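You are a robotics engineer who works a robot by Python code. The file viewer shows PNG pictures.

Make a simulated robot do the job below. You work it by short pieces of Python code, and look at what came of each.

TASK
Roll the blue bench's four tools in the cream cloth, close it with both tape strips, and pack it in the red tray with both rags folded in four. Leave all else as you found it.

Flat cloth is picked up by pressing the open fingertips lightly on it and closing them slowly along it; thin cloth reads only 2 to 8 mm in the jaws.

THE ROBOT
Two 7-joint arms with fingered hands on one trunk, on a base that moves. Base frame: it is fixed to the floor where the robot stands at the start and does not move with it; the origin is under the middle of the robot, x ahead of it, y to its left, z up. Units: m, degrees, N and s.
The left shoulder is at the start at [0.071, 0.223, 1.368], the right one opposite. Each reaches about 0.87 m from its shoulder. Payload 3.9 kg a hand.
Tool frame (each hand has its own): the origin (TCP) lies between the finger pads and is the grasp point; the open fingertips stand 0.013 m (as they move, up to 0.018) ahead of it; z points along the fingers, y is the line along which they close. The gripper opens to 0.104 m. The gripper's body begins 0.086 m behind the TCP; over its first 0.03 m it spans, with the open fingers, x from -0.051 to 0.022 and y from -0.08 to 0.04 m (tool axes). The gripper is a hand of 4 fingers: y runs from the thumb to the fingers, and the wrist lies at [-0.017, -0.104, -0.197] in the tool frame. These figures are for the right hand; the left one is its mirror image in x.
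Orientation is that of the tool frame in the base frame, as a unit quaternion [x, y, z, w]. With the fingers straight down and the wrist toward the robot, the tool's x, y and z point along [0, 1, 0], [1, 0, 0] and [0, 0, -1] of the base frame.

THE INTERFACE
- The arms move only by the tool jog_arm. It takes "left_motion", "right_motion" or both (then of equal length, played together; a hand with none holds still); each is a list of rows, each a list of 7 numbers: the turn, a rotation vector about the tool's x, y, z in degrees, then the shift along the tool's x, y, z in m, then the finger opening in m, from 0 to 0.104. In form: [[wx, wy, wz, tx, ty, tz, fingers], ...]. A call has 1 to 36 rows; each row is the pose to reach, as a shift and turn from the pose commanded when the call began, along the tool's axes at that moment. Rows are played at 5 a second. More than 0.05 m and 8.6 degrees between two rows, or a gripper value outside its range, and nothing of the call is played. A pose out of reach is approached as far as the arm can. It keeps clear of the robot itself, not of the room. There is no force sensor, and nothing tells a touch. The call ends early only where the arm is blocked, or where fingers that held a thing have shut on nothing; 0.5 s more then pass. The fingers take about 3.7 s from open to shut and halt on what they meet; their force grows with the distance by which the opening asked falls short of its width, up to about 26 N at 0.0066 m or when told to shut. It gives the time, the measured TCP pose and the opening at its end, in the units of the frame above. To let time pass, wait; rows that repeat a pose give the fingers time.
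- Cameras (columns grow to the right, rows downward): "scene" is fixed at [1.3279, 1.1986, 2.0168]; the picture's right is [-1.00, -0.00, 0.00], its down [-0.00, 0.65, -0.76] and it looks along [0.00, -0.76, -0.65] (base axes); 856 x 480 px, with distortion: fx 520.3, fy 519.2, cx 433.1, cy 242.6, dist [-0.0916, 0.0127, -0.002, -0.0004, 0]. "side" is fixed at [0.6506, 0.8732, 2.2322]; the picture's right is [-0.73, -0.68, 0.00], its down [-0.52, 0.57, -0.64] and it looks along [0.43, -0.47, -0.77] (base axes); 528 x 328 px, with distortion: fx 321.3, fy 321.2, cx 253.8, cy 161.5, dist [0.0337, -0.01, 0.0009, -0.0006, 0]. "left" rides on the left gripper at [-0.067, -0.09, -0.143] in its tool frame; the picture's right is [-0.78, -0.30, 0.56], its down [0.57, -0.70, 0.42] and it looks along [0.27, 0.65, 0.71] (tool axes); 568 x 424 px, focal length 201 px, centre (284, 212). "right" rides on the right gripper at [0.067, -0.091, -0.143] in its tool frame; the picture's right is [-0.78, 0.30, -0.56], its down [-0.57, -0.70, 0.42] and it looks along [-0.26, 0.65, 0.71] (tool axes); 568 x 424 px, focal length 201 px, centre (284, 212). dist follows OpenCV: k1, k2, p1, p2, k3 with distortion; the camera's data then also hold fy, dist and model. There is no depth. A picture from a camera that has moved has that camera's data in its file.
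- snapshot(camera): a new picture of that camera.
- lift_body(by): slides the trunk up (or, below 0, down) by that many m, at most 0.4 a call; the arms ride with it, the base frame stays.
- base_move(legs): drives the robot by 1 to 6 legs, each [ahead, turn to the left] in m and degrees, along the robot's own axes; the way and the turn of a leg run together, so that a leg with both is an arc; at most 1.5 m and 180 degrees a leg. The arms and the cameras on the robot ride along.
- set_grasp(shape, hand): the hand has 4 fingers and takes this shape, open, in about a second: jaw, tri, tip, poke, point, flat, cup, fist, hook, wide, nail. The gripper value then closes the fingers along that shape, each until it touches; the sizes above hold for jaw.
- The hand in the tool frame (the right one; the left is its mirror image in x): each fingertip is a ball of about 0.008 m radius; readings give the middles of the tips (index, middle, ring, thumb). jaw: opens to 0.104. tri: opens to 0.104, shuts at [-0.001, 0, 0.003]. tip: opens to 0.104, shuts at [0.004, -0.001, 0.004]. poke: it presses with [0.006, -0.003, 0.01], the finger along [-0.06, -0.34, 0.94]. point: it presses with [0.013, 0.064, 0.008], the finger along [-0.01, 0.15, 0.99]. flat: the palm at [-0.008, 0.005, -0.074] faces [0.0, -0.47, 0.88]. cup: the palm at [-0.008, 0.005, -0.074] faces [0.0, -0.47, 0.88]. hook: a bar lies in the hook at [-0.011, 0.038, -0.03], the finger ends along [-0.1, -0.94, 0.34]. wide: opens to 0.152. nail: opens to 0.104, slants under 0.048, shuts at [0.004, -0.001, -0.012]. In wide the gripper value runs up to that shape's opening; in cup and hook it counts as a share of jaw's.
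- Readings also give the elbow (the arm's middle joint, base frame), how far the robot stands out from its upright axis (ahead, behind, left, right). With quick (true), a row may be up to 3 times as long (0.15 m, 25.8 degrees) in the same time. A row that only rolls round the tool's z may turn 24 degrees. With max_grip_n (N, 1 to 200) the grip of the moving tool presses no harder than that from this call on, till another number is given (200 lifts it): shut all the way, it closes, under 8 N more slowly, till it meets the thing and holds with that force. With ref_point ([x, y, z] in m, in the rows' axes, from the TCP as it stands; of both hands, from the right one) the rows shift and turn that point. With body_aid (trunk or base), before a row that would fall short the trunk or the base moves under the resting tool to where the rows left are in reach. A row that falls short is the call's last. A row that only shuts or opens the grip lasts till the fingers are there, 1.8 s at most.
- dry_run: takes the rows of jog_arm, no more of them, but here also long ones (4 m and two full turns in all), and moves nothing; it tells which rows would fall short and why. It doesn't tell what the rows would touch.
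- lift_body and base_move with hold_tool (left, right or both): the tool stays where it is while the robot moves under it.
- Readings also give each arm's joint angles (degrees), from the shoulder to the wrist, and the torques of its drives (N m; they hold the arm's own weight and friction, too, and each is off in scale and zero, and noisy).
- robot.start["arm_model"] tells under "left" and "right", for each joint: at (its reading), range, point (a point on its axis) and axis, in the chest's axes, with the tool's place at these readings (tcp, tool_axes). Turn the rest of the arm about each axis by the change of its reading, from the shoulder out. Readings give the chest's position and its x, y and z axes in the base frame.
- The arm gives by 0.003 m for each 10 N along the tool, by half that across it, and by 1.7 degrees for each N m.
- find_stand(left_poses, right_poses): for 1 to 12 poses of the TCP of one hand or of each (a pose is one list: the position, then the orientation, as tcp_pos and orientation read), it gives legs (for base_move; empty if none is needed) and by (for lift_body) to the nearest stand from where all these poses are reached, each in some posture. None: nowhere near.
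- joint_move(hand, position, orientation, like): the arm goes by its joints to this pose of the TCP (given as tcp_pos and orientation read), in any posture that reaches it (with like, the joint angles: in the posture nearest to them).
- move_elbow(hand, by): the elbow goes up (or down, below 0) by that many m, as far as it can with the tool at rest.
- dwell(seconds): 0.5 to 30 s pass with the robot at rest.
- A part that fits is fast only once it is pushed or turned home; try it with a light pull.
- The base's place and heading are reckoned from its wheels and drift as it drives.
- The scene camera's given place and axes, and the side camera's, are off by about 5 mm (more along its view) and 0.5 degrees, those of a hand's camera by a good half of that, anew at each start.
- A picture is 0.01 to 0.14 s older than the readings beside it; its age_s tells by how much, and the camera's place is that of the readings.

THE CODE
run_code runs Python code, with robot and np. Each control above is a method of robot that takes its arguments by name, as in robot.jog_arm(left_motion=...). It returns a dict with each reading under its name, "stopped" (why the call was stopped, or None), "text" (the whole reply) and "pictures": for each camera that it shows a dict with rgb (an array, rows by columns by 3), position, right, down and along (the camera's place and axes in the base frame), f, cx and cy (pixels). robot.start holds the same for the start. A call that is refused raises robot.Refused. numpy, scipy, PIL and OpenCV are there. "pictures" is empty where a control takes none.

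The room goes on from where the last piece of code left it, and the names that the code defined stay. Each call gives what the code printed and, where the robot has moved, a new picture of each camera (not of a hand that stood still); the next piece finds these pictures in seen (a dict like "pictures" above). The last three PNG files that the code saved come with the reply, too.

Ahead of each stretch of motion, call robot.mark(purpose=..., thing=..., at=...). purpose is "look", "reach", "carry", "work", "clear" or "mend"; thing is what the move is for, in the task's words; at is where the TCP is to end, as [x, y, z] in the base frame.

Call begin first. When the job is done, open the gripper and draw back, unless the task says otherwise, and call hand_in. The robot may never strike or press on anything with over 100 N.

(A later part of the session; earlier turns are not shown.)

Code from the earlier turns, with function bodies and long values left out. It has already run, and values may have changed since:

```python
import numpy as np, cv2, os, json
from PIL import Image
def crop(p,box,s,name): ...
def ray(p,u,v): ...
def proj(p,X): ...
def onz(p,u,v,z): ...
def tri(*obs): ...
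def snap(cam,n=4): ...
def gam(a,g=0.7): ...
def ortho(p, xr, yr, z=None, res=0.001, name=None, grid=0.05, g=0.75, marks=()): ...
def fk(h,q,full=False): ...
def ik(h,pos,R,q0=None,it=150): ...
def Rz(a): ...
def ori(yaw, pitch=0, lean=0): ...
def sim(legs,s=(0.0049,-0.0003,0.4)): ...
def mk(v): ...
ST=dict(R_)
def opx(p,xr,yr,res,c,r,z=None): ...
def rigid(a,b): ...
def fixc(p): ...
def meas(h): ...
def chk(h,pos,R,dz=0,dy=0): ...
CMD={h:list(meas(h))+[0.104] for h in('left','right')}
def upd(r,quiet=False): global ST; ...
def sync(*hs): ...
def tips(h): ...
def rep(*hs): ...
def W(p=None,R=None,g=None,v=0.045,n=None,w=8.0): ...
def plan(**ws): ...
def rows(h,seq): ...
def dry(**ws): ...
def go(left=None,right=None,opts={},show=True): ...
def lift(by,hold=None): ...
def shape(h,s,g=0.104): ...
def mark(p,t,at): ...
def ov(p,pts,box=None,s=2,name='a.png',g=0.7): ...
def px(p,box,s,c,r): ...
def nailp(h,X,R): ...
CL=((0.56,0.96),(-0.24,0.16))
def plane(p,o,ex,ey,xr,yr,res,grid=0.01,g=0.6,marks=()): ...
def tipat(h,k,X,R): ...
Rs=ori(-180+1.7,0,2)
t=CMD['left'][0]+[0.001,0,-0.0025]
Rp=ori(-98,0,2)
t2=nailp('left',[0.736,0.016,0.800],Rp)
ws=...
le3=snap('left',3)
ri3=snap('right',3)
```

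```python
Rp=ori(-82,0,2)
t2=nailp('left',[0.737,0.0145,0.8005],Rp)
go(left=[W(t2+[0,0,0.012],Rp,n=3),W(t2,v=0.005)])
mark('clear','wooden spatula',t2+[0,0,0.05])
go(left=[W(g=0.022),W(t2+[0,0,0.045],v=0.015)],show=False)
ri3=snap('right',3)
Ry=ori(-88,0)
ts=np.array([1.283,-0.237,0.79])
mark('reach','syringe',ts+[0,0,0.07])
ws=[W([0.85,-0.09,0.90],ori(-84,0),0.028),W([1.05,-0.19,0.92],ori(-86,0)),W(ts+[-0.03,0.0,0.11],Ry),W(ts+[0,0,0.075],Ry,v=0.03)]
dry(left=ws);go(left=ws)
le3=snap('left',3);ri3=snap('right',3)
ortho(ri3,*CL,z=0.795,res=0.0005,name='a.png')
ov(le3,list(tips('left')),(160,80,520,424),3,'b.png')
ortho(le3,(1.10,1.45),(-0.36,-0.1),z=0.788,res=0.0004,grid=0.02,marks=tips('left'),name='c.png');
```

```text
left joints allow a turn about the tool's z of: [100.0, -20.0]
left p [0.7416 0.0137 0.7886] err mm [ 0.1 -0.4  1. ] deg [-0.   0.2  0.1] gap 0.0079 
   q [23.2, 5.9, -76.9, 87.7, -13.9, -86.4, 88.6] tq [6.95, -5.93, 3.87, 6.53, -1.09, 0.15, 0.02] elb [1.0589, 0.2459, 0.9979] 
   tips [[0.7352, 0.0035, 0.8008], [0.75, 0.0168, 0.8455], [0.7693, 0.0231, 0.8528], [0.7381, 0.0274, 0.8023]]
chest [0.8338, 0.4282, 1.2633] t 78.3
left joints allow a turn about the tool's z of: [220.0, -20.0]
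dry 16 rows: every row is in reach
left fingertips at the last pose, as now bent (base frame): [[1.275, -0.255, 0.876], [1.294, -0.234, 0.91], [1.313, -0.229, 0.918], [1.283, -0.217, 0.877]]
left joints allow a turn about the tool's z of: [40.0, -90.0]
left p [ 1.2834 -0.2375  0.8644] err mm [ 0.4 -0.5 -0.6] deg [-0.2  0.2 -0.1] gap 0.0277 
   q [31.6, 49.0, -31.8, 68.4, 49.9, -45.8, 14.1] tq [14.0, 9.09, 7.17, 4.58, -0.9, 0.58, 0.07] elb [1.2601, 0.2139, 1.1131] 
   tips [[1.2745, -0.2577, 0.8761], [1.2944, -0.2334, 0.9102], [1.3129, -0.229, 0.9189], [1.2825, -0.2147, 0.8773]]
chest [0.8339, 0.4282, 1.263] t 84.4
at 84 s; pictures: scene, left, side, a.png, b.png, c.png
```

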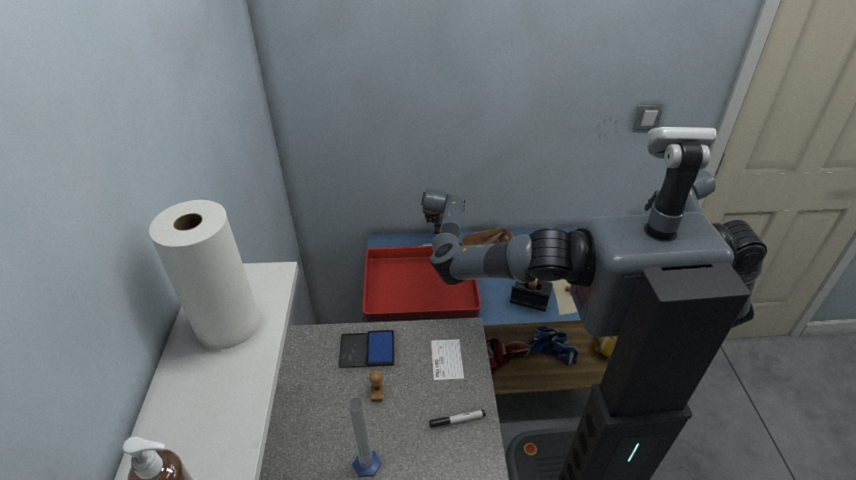

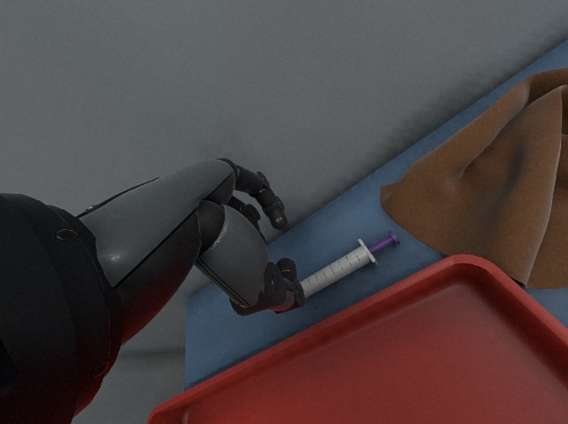

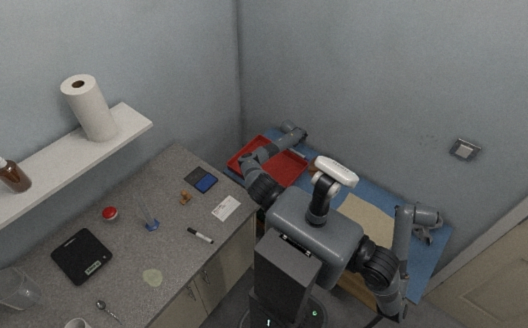

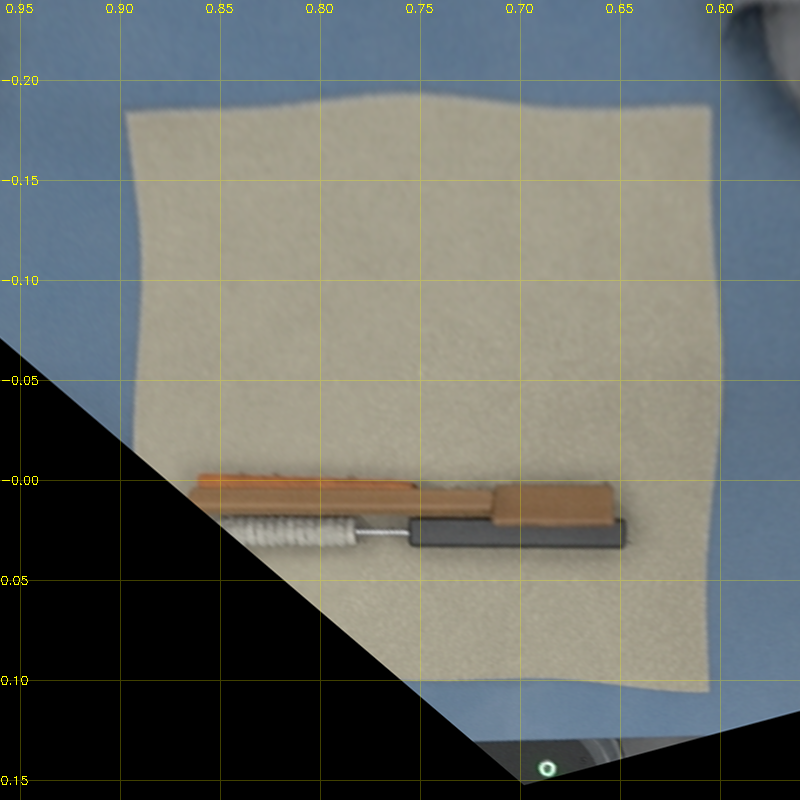

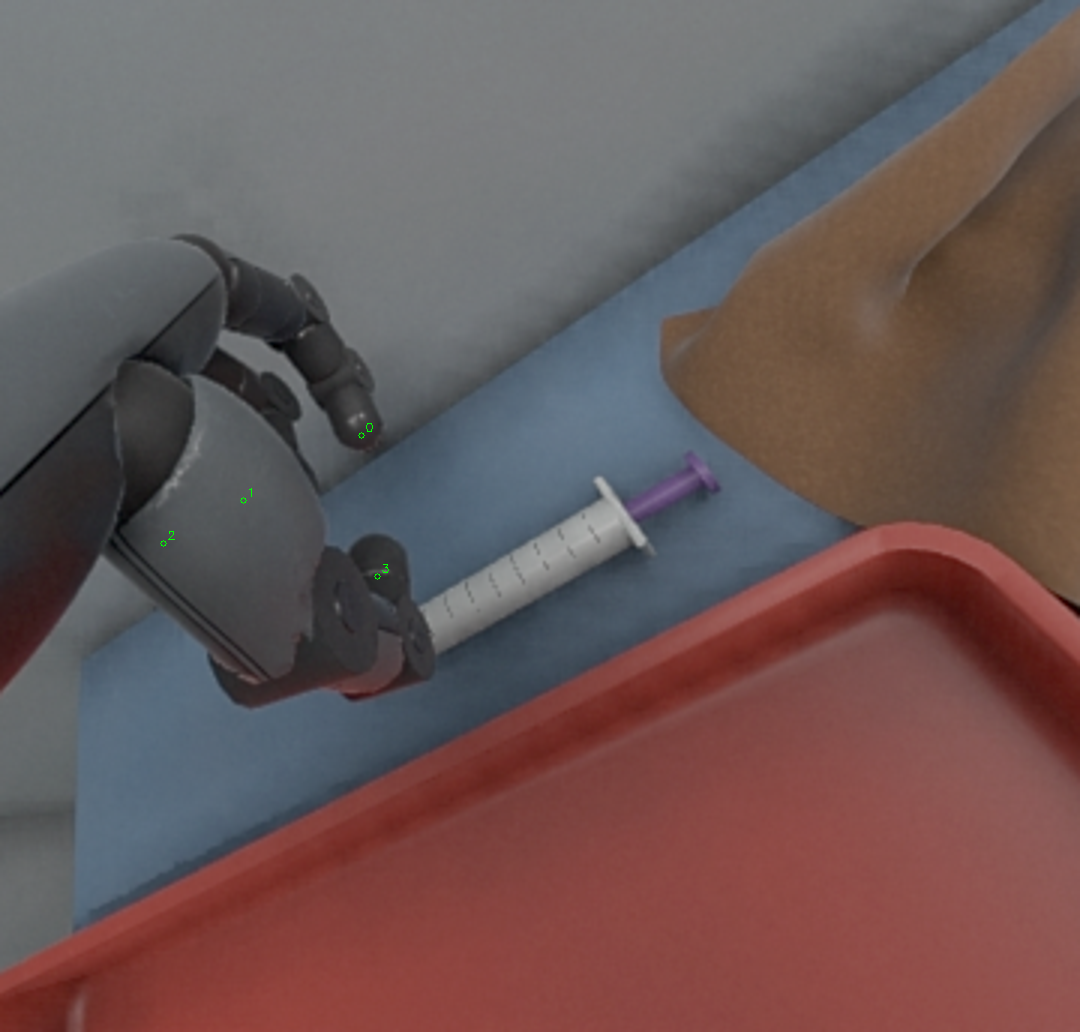

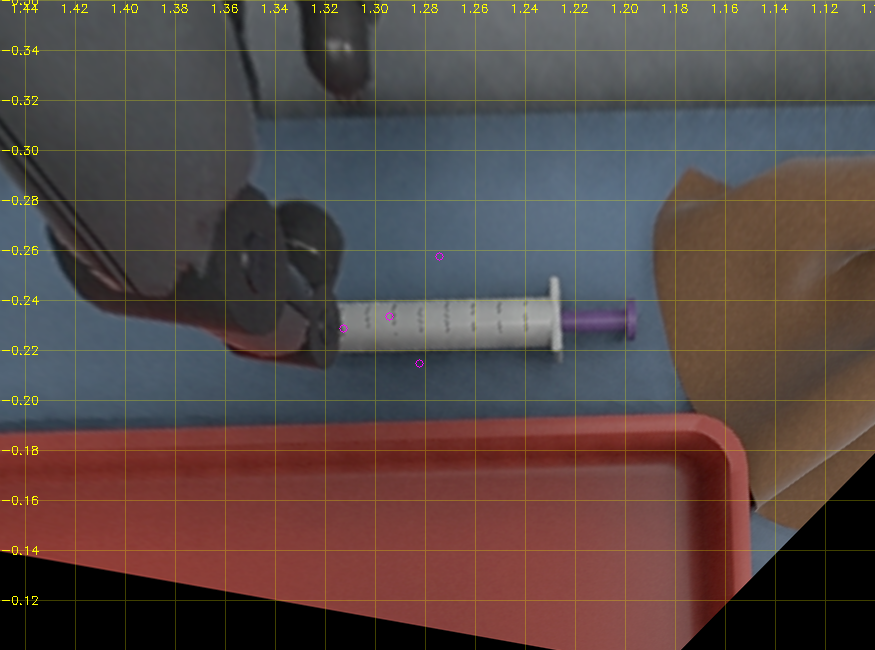

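```python
Ry=ori(-86,-4)
t=nailp('left',[1.272,-0.2325,0.789],Ry)
go(left=[W(t+[0,0,0.03],Ry,0.028,v=0.025),W(t,v=0.008)])
le3=snap('left',2);ov(le3,list(tips('left')),(200,140,460,380),4,'a.png');
```

```text
left joints allow a turn about the tool's z of: [10.0, -60.0]
left p [ 1.2755 -0.2324  0.7754] err mm [-0.5 -0.1 -0.6] deg [0.  0.2 0. ] gap 0.0277 
   q [35.9, 38.8, -36.3, 49.5, 49.8, -39.4, 10.0] tq [15.32, 7.63, 5.02, 3.58, -0.73, 0.48, -0.01] elb [1.2159, 0.184, 1.0939] 
   tips [[1.2674, -0.2537, 0.7856], [1.2865, -0.2314, 0.8214], [1.305, -0.2269, 0.8303], [1.2738, -0.2106, 0.79]]
chest [0.8339, 0.428, 1.263] t 86.2
at 86 s; pictures: scene, left, side, a.png
```

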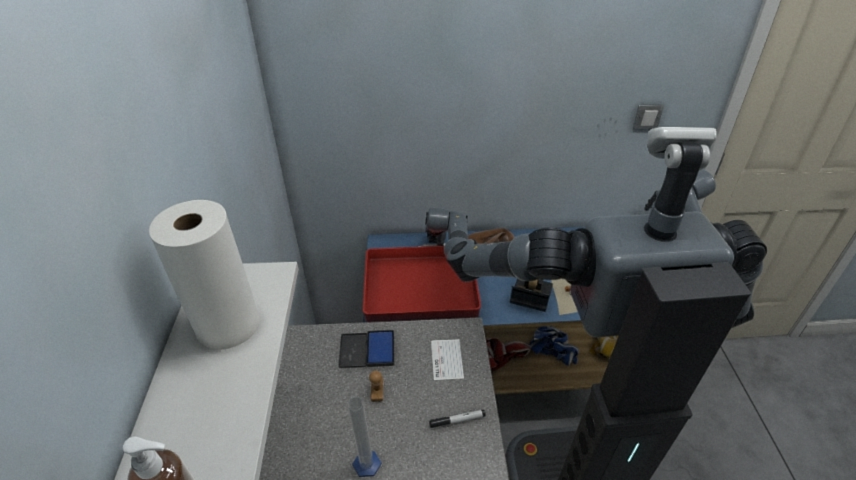

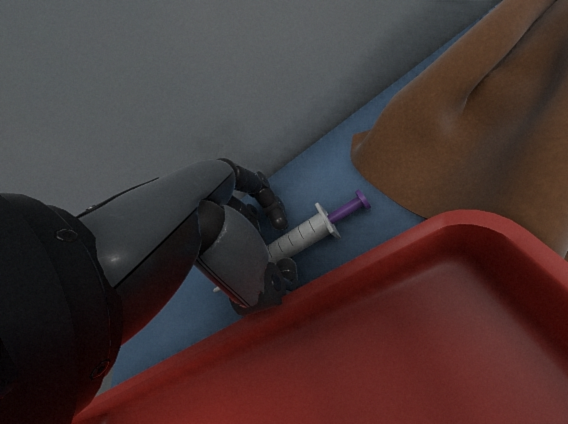

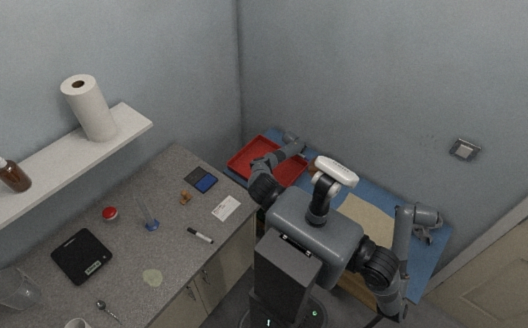

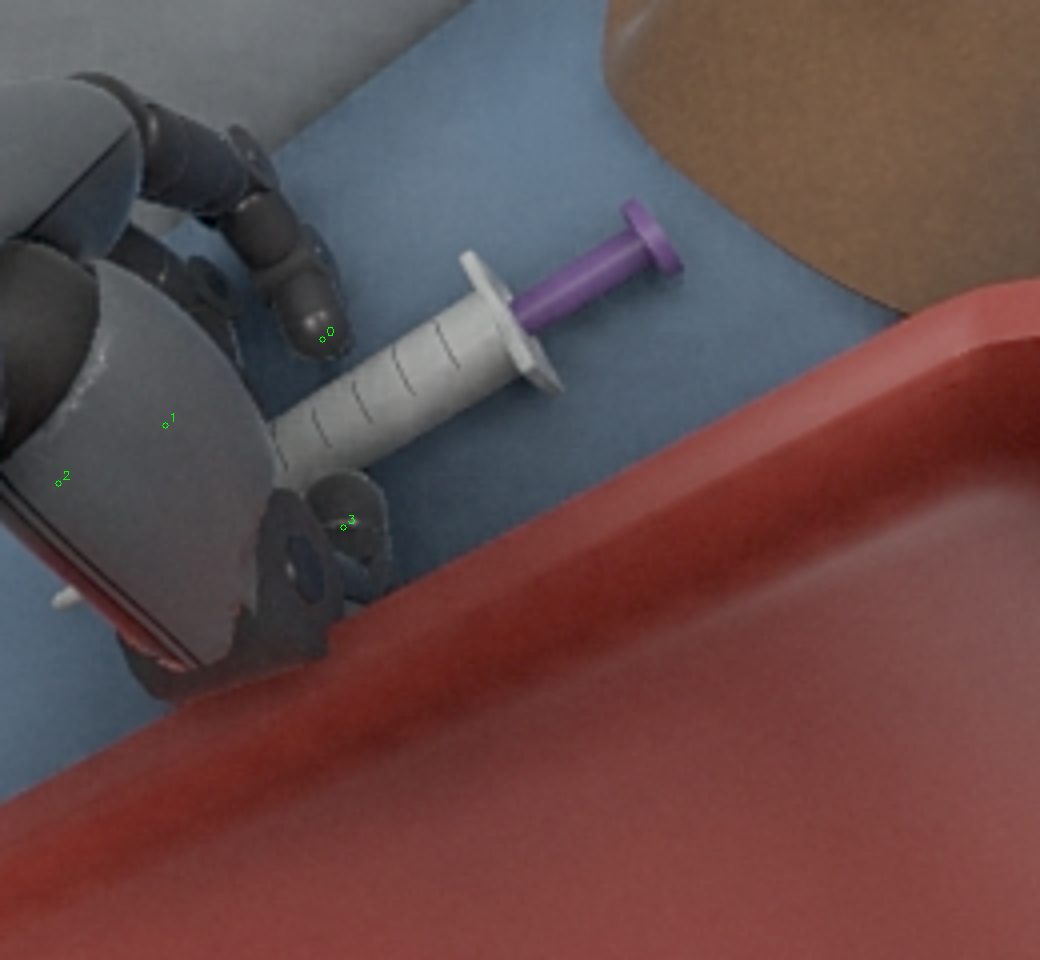

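```python
go(left=[W(g=0.0)],opts=dict(max_grip_n=5))
Rp=ori(-84,4)
t2=nailp('left',[0.765,0.023,0.805],Rp)
mark('carry','syringe',t2)
go(left=[W(t+[0,-0.002,0.032],v=0.008)])
if ST['left_finger_gap']>0.01:
    ws=[W(t+[0,0,0.07],v=0.02),W([1.22,-0.21,0.895],v=0.04),W([1.05,-0.17,0.905],ori(-85,0)),W([0.86,-0.09,0.885]),W(t2+[0.01,-0.015,0.05],Rp,v=0.04),W(t2+[0,0,0.028],v=0.02)]
    dry(left=ws);go(left=ws)
le3=snap('left',3);ri3=snap('right',3)
ov(le3,list(tips('left')),(160,80,520,424),3,'a.png');
Image.fromarray(np.hstack([ortho(p,*CL,z=0.833,res=0.0006) for p in(le3,ri3)])).save('b.png')
```

```text
left joints allow a turn about the tool's z of: [10.0, -60.0]
left p [ 1.276  -0.2323  0.7753] err mm [ 0.   0.  -0.7] deg [0.  0.1 0. ] gap 0.0137 
   q [35.9, 38.8, -36.3, 49.3, 49.8, -39.4, 9.9] tq [15.14, 7.85, 5.5, 4.05, -0.72, 0.64, 0.01] elb [1.2159, 0.184, 1.0939] 
   tips [[1.2691, -0.2454, 0.7861], [1.2865, -0.2329, 0.8251], [1.305, -0.228, 0.8342], [1.2746, -0.216, 0.7906]]
chest [0.834, 0.4282, 1.263] t 87.5
left joints allow a turn about the tool's z of: [20.0, -70.0]
left p [ 1.2767 -0.2345  0.8074] err mm [ 0.7 -0.2 -0.6] deg [-0.1  0.2  0. ] gap 0.013 
   q [35.0, 43.0, -36.3, 56.9, 49.6, -43.3, 13.6] tq [15.7, 8.26, 6.22, 3.94, -0.73, 0.7, 0.01] elb [1.234, 0.1932, 1.1029] 
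   tips [[1.2698, -0.2476, 0.8182], [1.2879, -0.2347, 0.8635], [1.3079, -0.2313, 0.8712], [1.276, -0.2191, 0.8209]]
chest [0.8341, 0.4282, 1.263] t 89.0
dry 19 rows: every row is in reach
left fingertips at the last pose, as now bent (base frame): [[0.763, 0.01, 0.833], [0.78, 0.029, 0.876], [0.798, 0.034, 0.883], [0.768, 0.039, 0.832]]
left joints allow a turn about the tool's z of: [100.0, -30.0]
left p [0.7693 0.022  0.8198] err mm [ 0.1  0.5 -0.3] deg [ 0.1  0.2 -0. ] gap 0.013 
   q [18.8, 13.0, -75.8, 99.7, -19.9, -86.7, 85.5] tq [6.87, -4.72, 4.21, 7.21, -1.32, 0.21, 0.04] elb [1.0969, 0.265, 0.993] 
   tips [[0.7627, 0.0103, 0.8322], [0.7798, 0.0297, 0.8755], [0.7994, 0.0349, 0.8829], [0.7679, 0.039, 0.8311]]
chest [0.8337, 0.4284, 1.2629] t 93.1
at 93 s; pictures: scene, left, side, a.png, b.png
```

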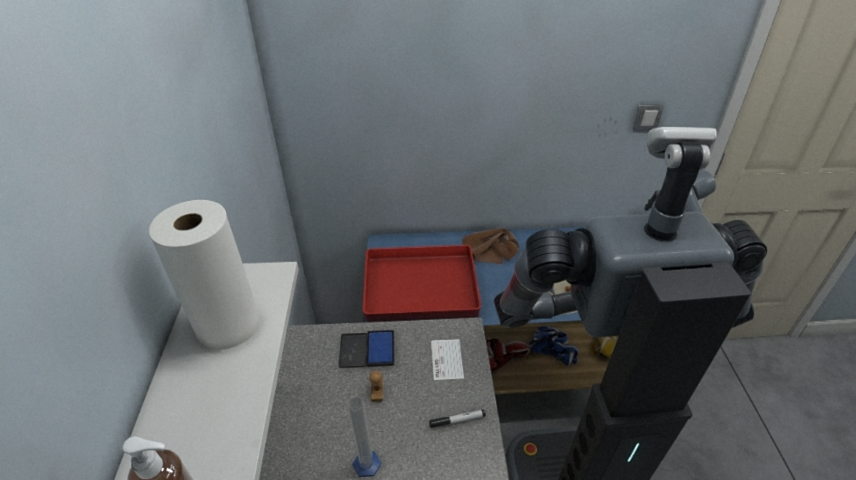

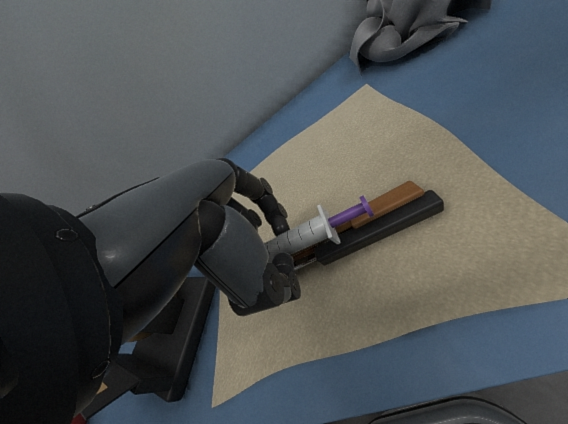

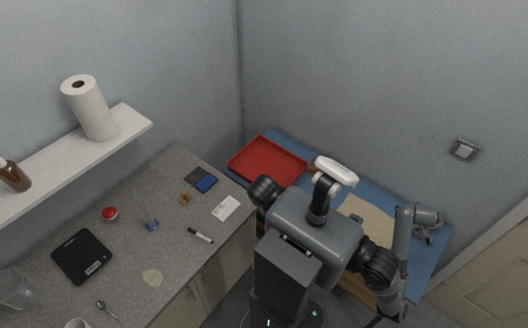

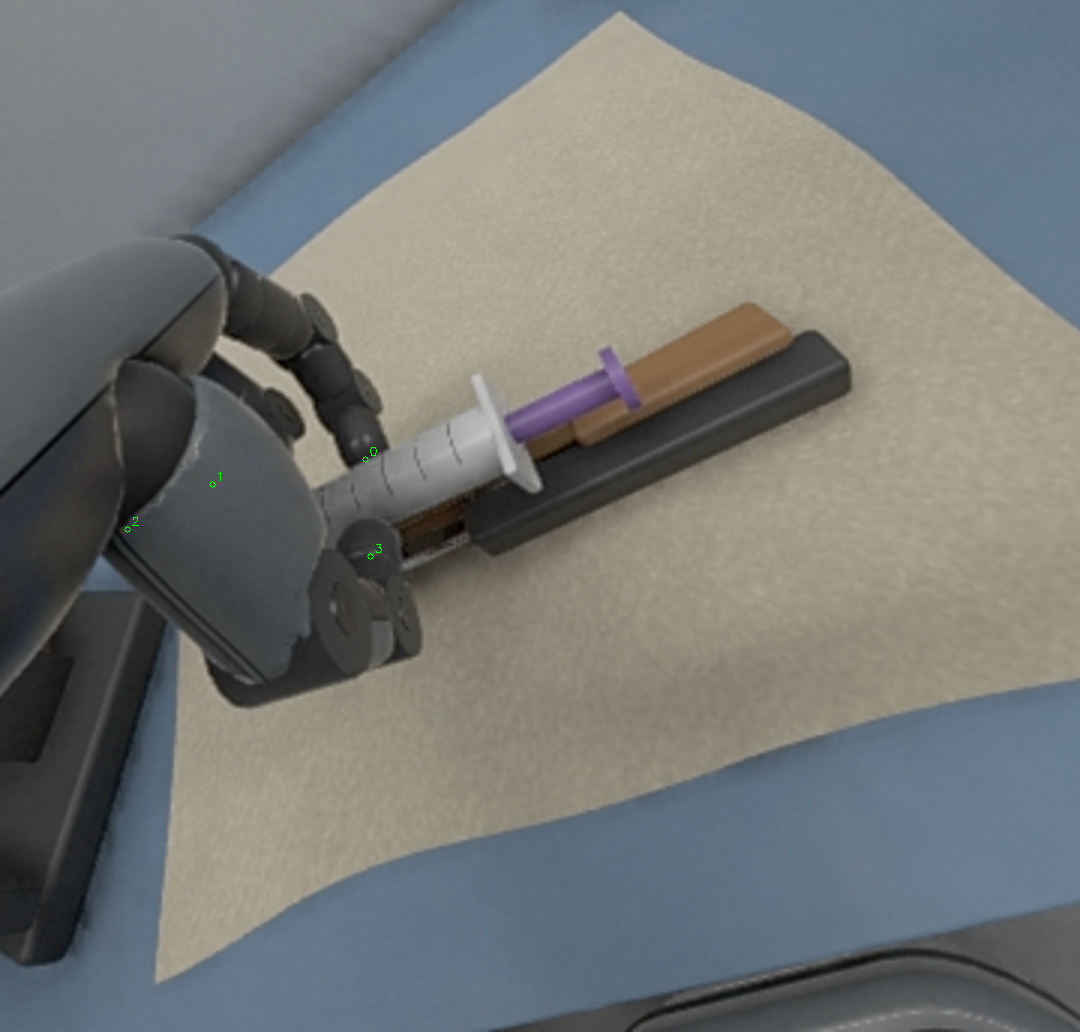

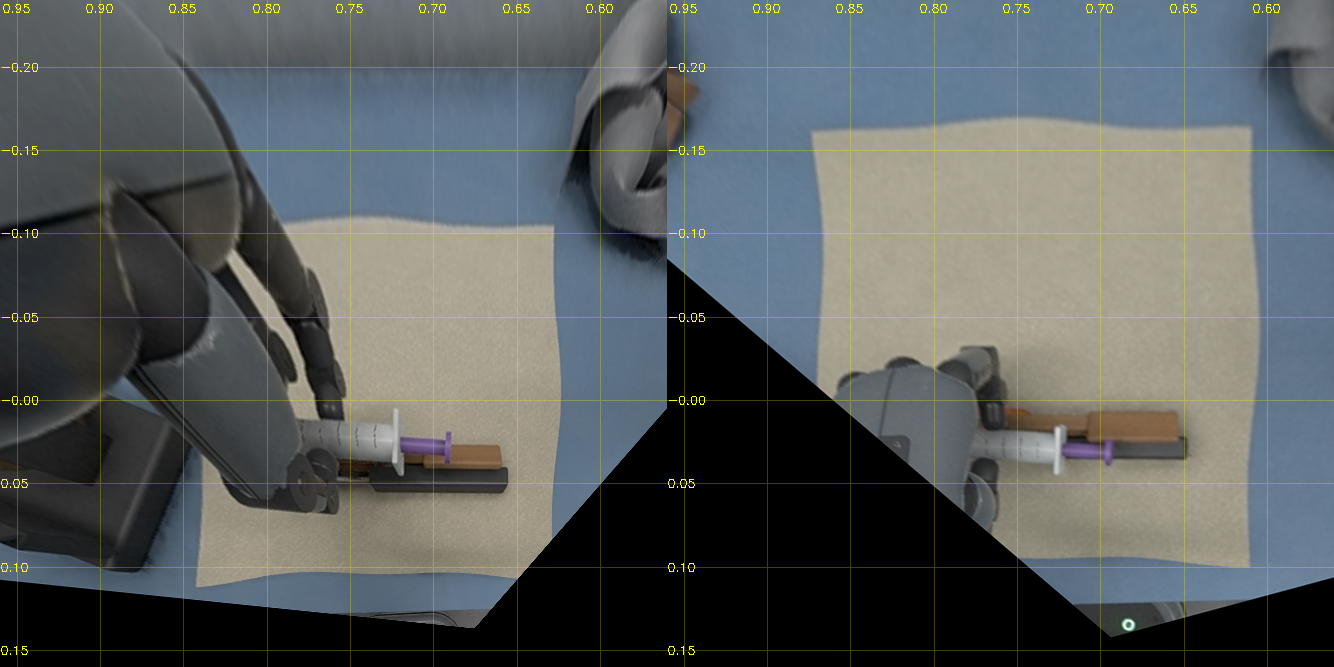

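```python
Rp=ori(-82.5,5)
t2=nailp('left',[0.768,0.0205,0.8068],Rp)
go(left=[W(t2+[0,0,0.008],Rp,n=2),W(t2,v=0.004)])
mark('clear','syringe',t2+[0,0,0.05])
go(left=[W(g=0.018,n=2),W(g=0.03),W(t2+[0.005,0,0.045],v=0.015)],show=False)
le3=snap('left',3);ri3=snap('right',3)
ov(le3,[],(160,80,520,424),3,'a.png');
Image.fromarray(np.hstack([ortho(p,*CL,z=0.80,res=0.0006) for p in(le3,ri3)])).save('b.png')
```

```text
left joints allow a turn about the tool's z of: [110.0, -30.0]
left p [0.7723 0.0188 0.7957] err mm [ 0.1 -0.1  1.8] deg [ 0.1 -0.1 -0. ] gap 0.0133 
   q [18.2, 12.4, -76.6, 94.9, -22.1, -84.0, 88.7] tq [6.05, -4.99, 3.15, 6.11, -0.93, 0.18, 0.03] elb [1.094, 0.2689, 0.991] 
   tips [[0.7652, 0.0079, 0.8096], [0.7821, 0.0278, 0.8514], [0.8016, 0.0336, 0.8588], [0.7709, 0.0376, 0.807]]
chest [0.8341, 0.4285, 1.263] t 94.2
left joints allow a turn about the tool's z of: [290.0, -40.0]
at 97 s; pictures: scene, left, side, a.png, b.png
```

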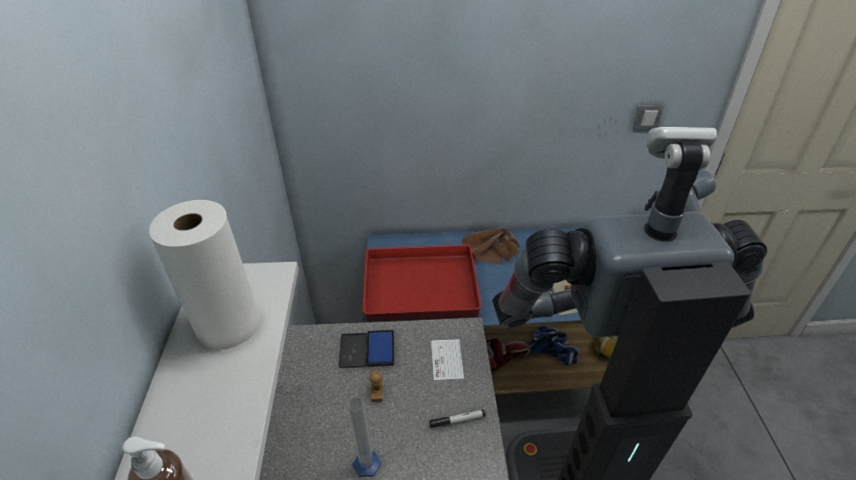

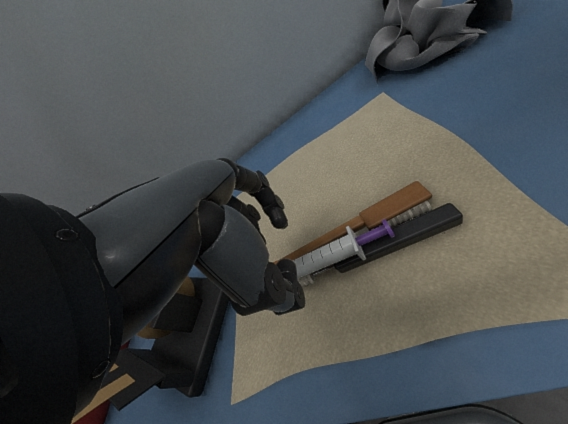

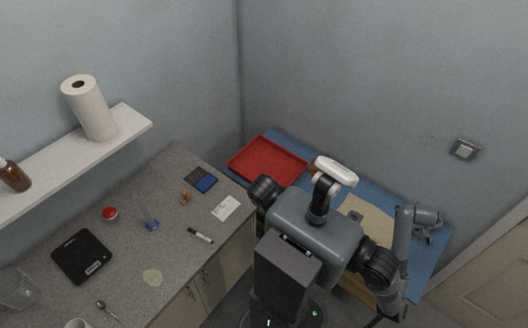

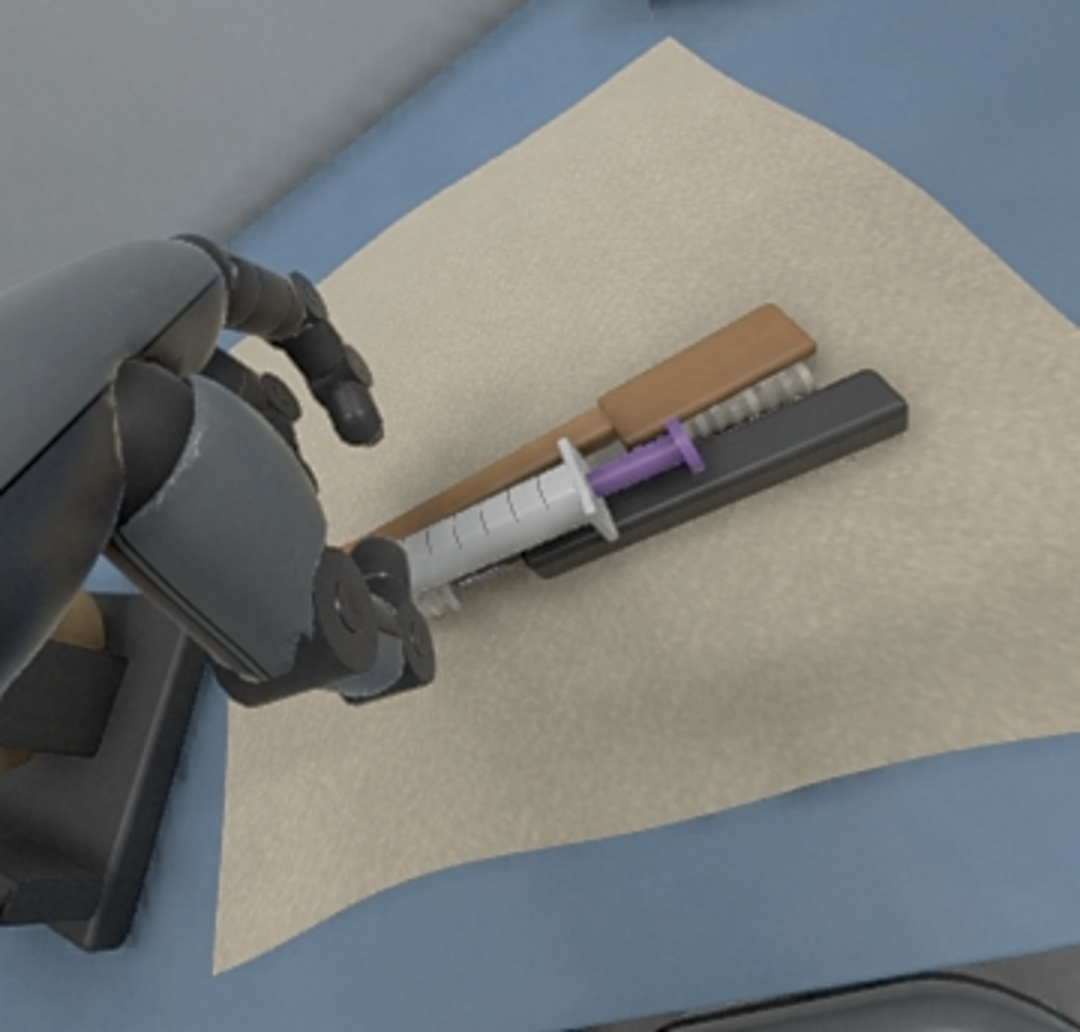

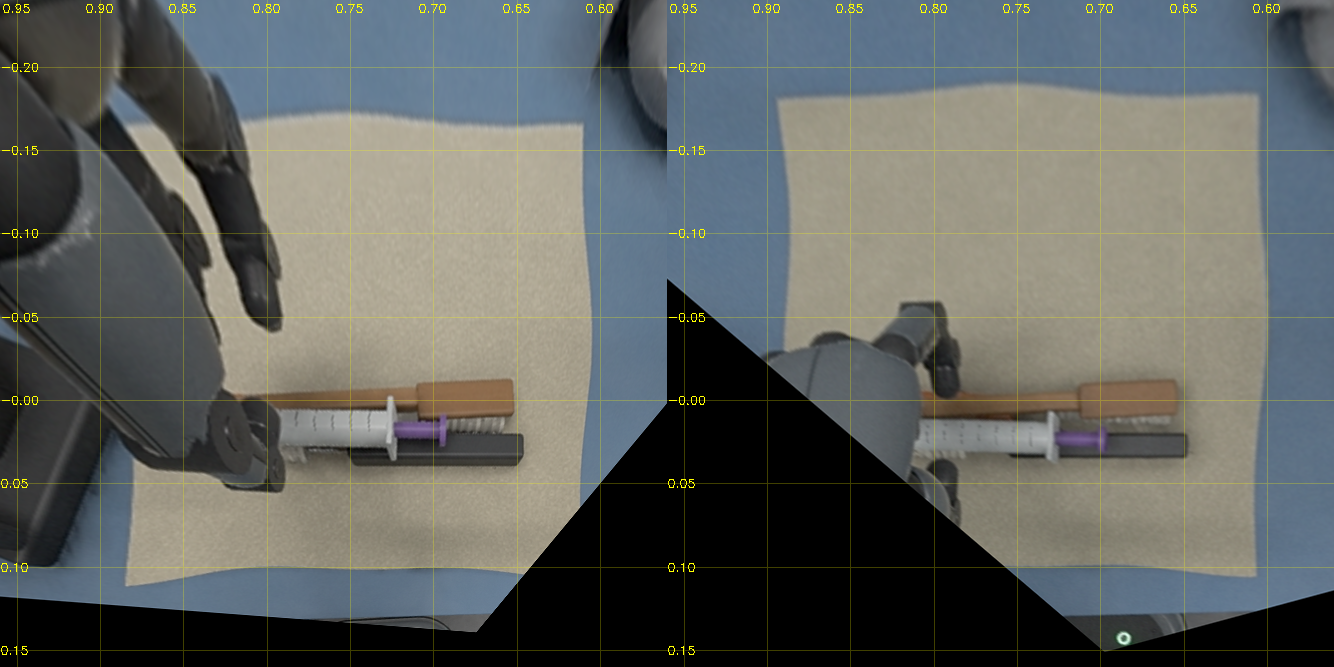

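```python
R0=ori(-90,0)
mark('reach','cream cloth',[0.845,0.078,0.80])
shape('left','jaw')
L=[W([0.80,0.04,0.86],R0,0.07),W([0.845,0.078,0.84],R0,0.03),W([0.845,0.078,0.802],R0,0.022,v=0.02)]
Rr=[W([0.61,0.01,0.95],R0,0.07),W([0.66,0.078,0.84],R0,0.03),W([0.66,0.078,0.802],R0,0.022,v=0.02)]
dry(left=L,right=Rr);go(left=L,right=Rr,opts=dict(max_grip_n=20))
def both(box=(140,60,568,424),s=2,name='a.png',pts=(),n=2):
    global le3,ri3
    le3=snap('left',n);ri3=snap('right',n)
    b2=(568-box[2],box[1],568-box[0],box[3])
    Image.fromarray(np.hstack([ov(le3,pts,box,s,None),ov(ri3,pts,b2,s,None)])).save(name)
both()
Image.fromarray(np.hstack([ortho(p,(0.56,0.96),(-0.1,0.16),z=0.78,res=0.0005,grid=0.02,marks=list(tips('left'))+list(tips('right'))) for p in(le3,ri3)])).save('b.png')
```

```text
dry 9 rows: every row is in reach
left fingertips at the last pose, as now bent (base frame): [[0.833, 0.021, 0.799], [0.856, 0.022, 0.798], [0.879, 0.026, 0.8], [0.845, 0.136, 0.8]]
right fingertips at the last pose, as now bent (base frame): [[0.672, 0.019, 0.8], [0.649, 0.018, 0.799], [0.625, 0.018, 0.803], [0.66, 0.138, 0.802]]
left joints allow a turn about the tool's z of: [100.0, -40.0]|right joints allow a turn about the tool's z of: [20.0, -310.0]
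left p [0.8455 0.0777 0.802 ] err mm [ 0.5 -0.3  0. ] deg [-0.1 -0.1  0.1] gap 0.0238 
   q [9.8, 30.0, -76.1, 115.2, -20.5, -80.5, 80.9] tq [4.81, -1.49, 3.56, 7.55, -1.34, 0.26, 0.07] elb [1.1811, 0.3159, 1.003] 
   tips [[0.8376, 0.0619, 0.7993], [0.8564, 0.0575, 0.7988], [0.8766, 0.0591, 0.8014], [0.8443, 0.0949, 0.7999]]
right p [0.6608 0.0781 0.8024] err mm [0.8 0.1 0.4] deg [-0.2 -0.  -0. ] gap 0.0234 
   q [-37.8, 17.5, -29.3, 127.5, -20.5, -53.7, 32.8] tq [-0.32, 0.44, 0.28, 8.55, -1.11, 0.61, 0.02] elb [0.5479, 0.514, 1.0298] 
   tips [[0.6685, 0.0602, 0.7983], [0.6498, 0.0594, 0.7989], [0.6301, 0.0587, 0.8013], [0.661, 0.0978, 0.7991]]
chest [0.8342, 0.4285, 1.2628] t 99.9
at 100 s; pictures: scene, right, left, side, a.png, b.png
```

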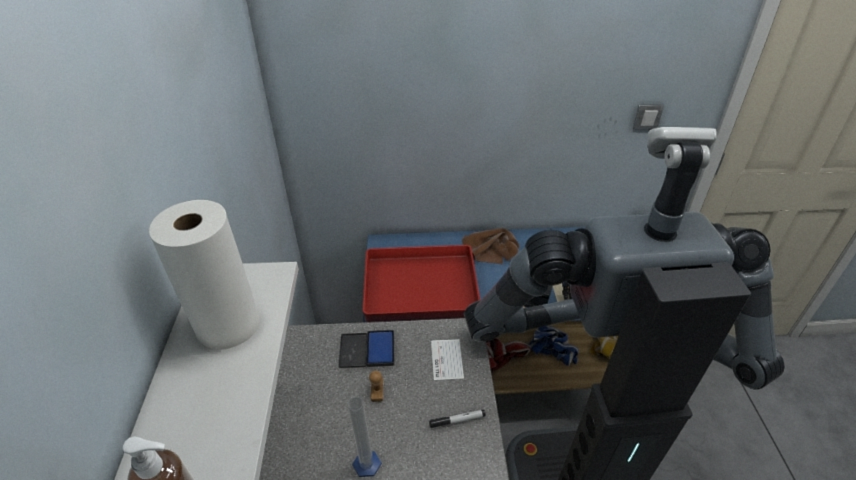

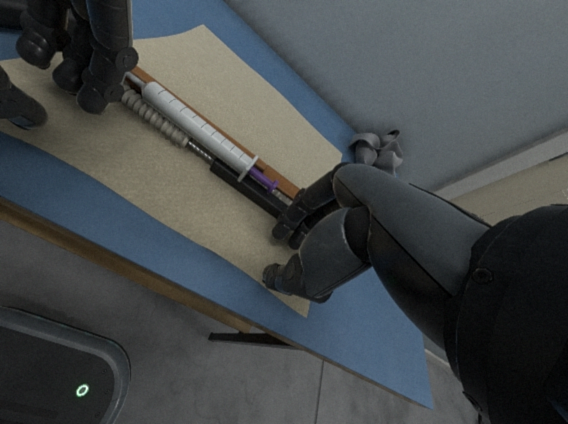

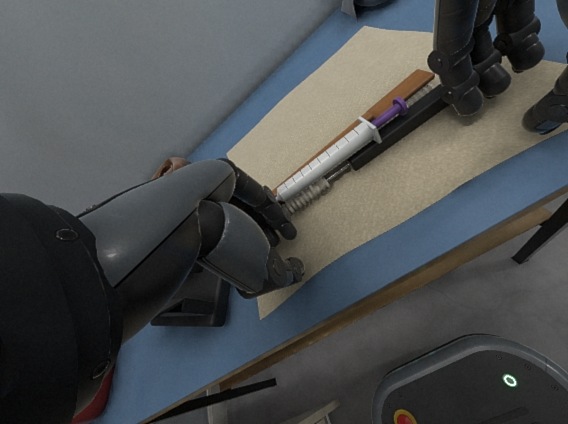

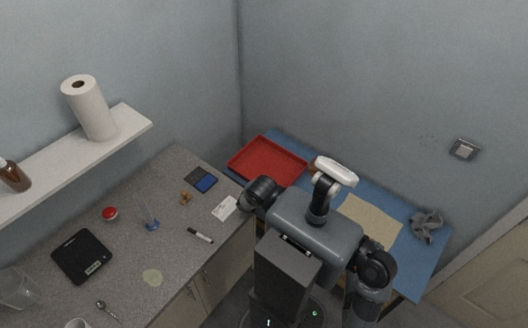

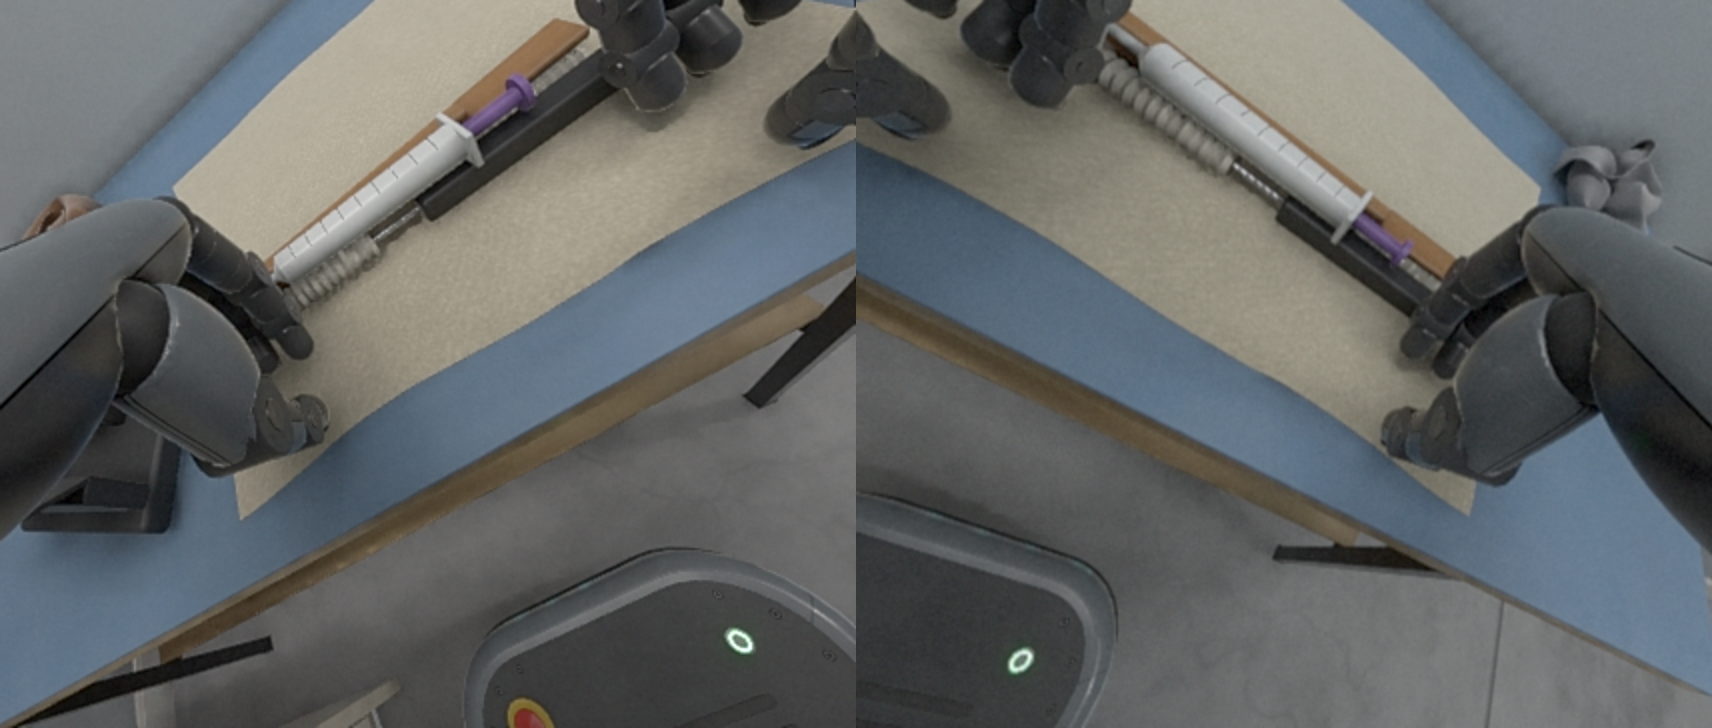

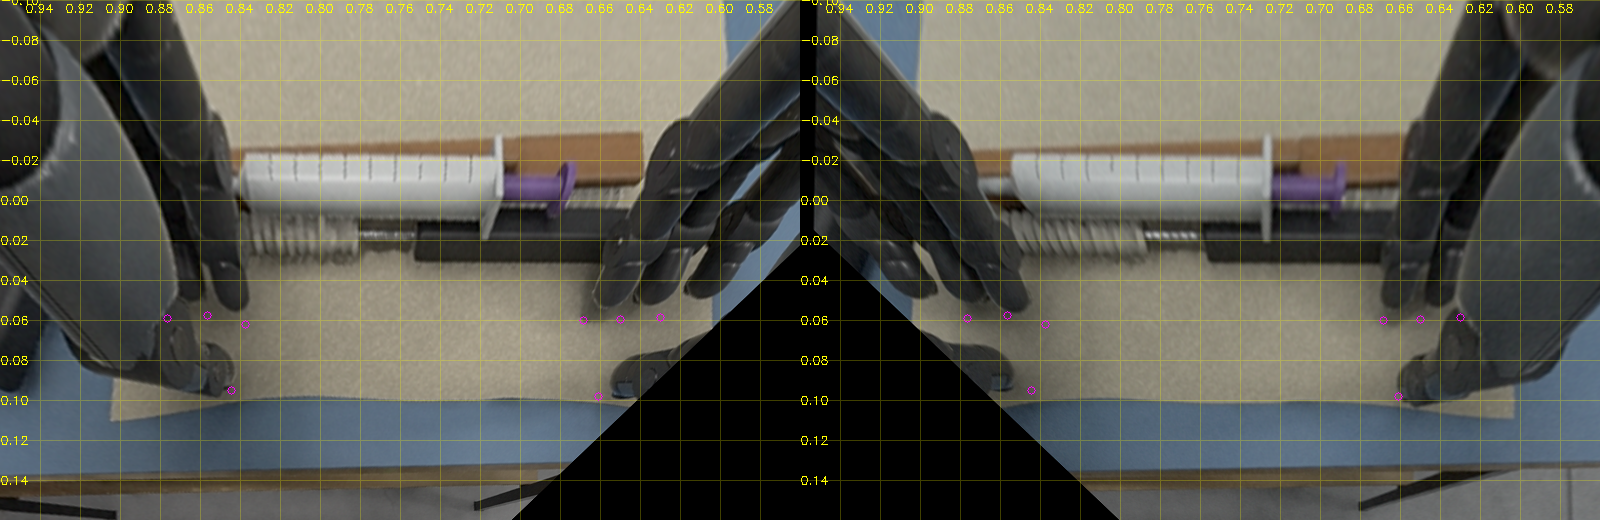

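```python
go(left=[W([0.845,0.078,0.7912],v=0.004)],right=[W([0.66,0.076,0.7912],v=0.004)])
```

```text
left joints allow a turn about the tool's z of: [110.0, -40.0]|right joints allow a turn about the tool's z of: [20.0, -310.0]
left p [0.8457 0.078  0.7914] err mm [0.7 0.  0.2] deg [-0.1 -0.1  0.1] gap 0.0209 
   q [10.3, 30.2, -77.0, 113.4, -20.7, -79.1, 82.5] tq [5.04, -1.94, 3.71, 7.09, -1.34, 0.26, 0.02] elb [1.1822, 0.314, 1.0048] 
   tips [[0.8384, 0.0594, 0.7875], [0.8567, 0.0593, 0.7872], [0.8768, 0.0594, 0.7908], [0.8452, 0.0963, 0.7889]]
right p [0.6607 0.0758 0.7927] err mm [ 0.7 -0.2  1.5] deg [-0.2  0.1 -0. ] gap 0.0212 
   q [-37.2, 17.1, -29.1, 125.4, -20.7, -52.3, 33.1] tq [-0.11, 0.31, 0.62, 7.08, -0.91, 0.56, 0.04] elb [0.5487, 0.5108, 1.028] 
   tips [[0.6686, 0.0563, 0.7891], [0.6497, 0.0571, 0.7892], [0.6289, 0.0567, 0.7931], [0.6609, 0.0955, 0.7894]]
chest [0.834, 0.4284, 1.2635] t 100.9
at 101 s; pictures: scene, right, left, side
```

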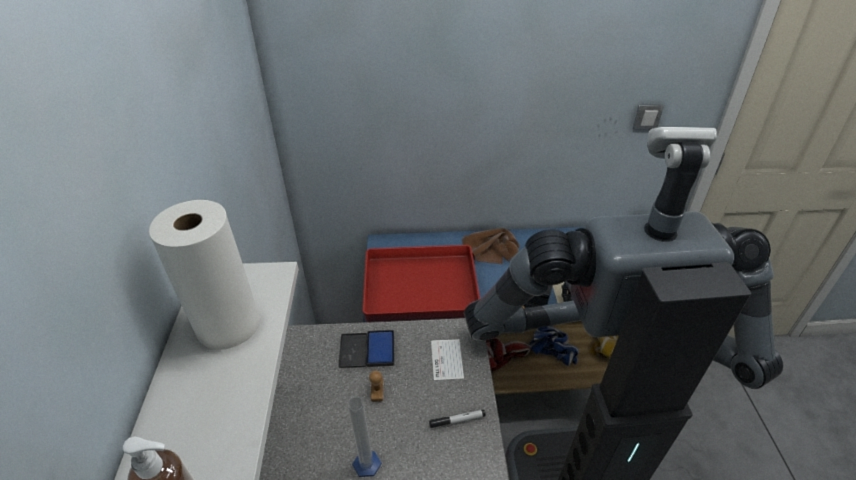

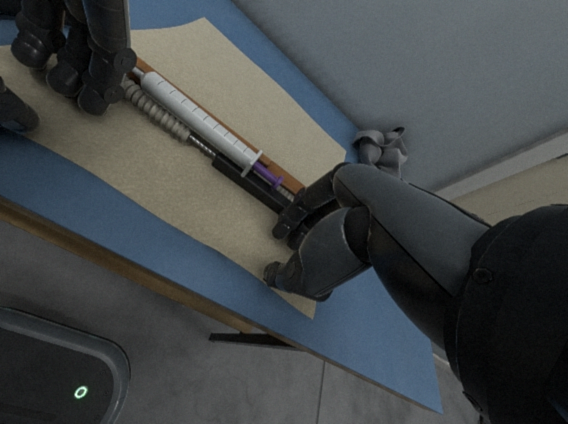

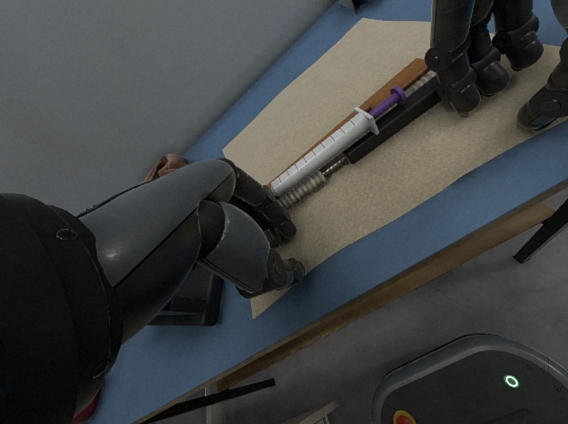

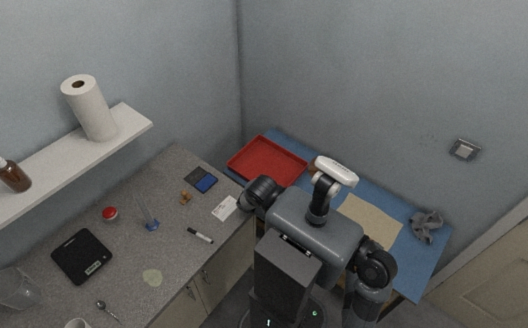

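```python
R1=ori(-90,1.5)
mark('work','cream cloth',[0.845,0.069,0.79])
go(left=[W([0.845,0.078,0.7893],R1,n=2),W([0.845,0.069,0.7893],g=0.0,n=8),W(n=2)],right=[W([0.66,0.076,0.7908],ori(-90,0.5),n=2),W([0.66,0.067,0.7908],g=0.0,n=8),W(n=2)])
both()
```

```text
left joints allow a turn about the tool's z of: [110.0, -40.0]|right joints allow a turn about the tool's z of: [20.0, -310.0]
left p [0.8447 0.069  0.7908] err mm [-0.3  0.   1.5] deg [0.  0.1 0.1] gap 0.0 
   q [10.7, 29.9, -76.6, 112.1, -21.6, -77.8, 82.9] tq [4.4, -1.25, 3.33, 6.13, -0.99, -0.02, -0.01] elb [1.18, 0.3109, 1.005] 
   tips [[0.8379, 0.0639, 0.7857], [0.8562, 0.0658, 0.7861], [0.8735, 0.0692, 0.7903], [0.8448, 0.0744, 0.7872]]
right p [0.6607 0.0678 0.7925] err mm [0.7 0.8 1.7] deg [-0.1 -0.  -0.1] gap 0.0 
   q [-35.8, 16.8, -28.7, 124.5, -20.3, -52.4, 33.0] tq [-0.22, 0.77, 0.81, 7.02, -1.0, 0.56, -0.01] elb [0.5499, 0.5039, 1.0238] 
   tips [[0.6679, 0.0637, 0.7876], [0.6496, 0.0655, 0.7889], [0.6323, 0.0672, 0.7926], [0.6596, 0.0714, 0.7904]]
chest [0.834, 0.429, 1.2636] t 103.8
at 104 s; pictures: scene, right, left, side, a.png
```

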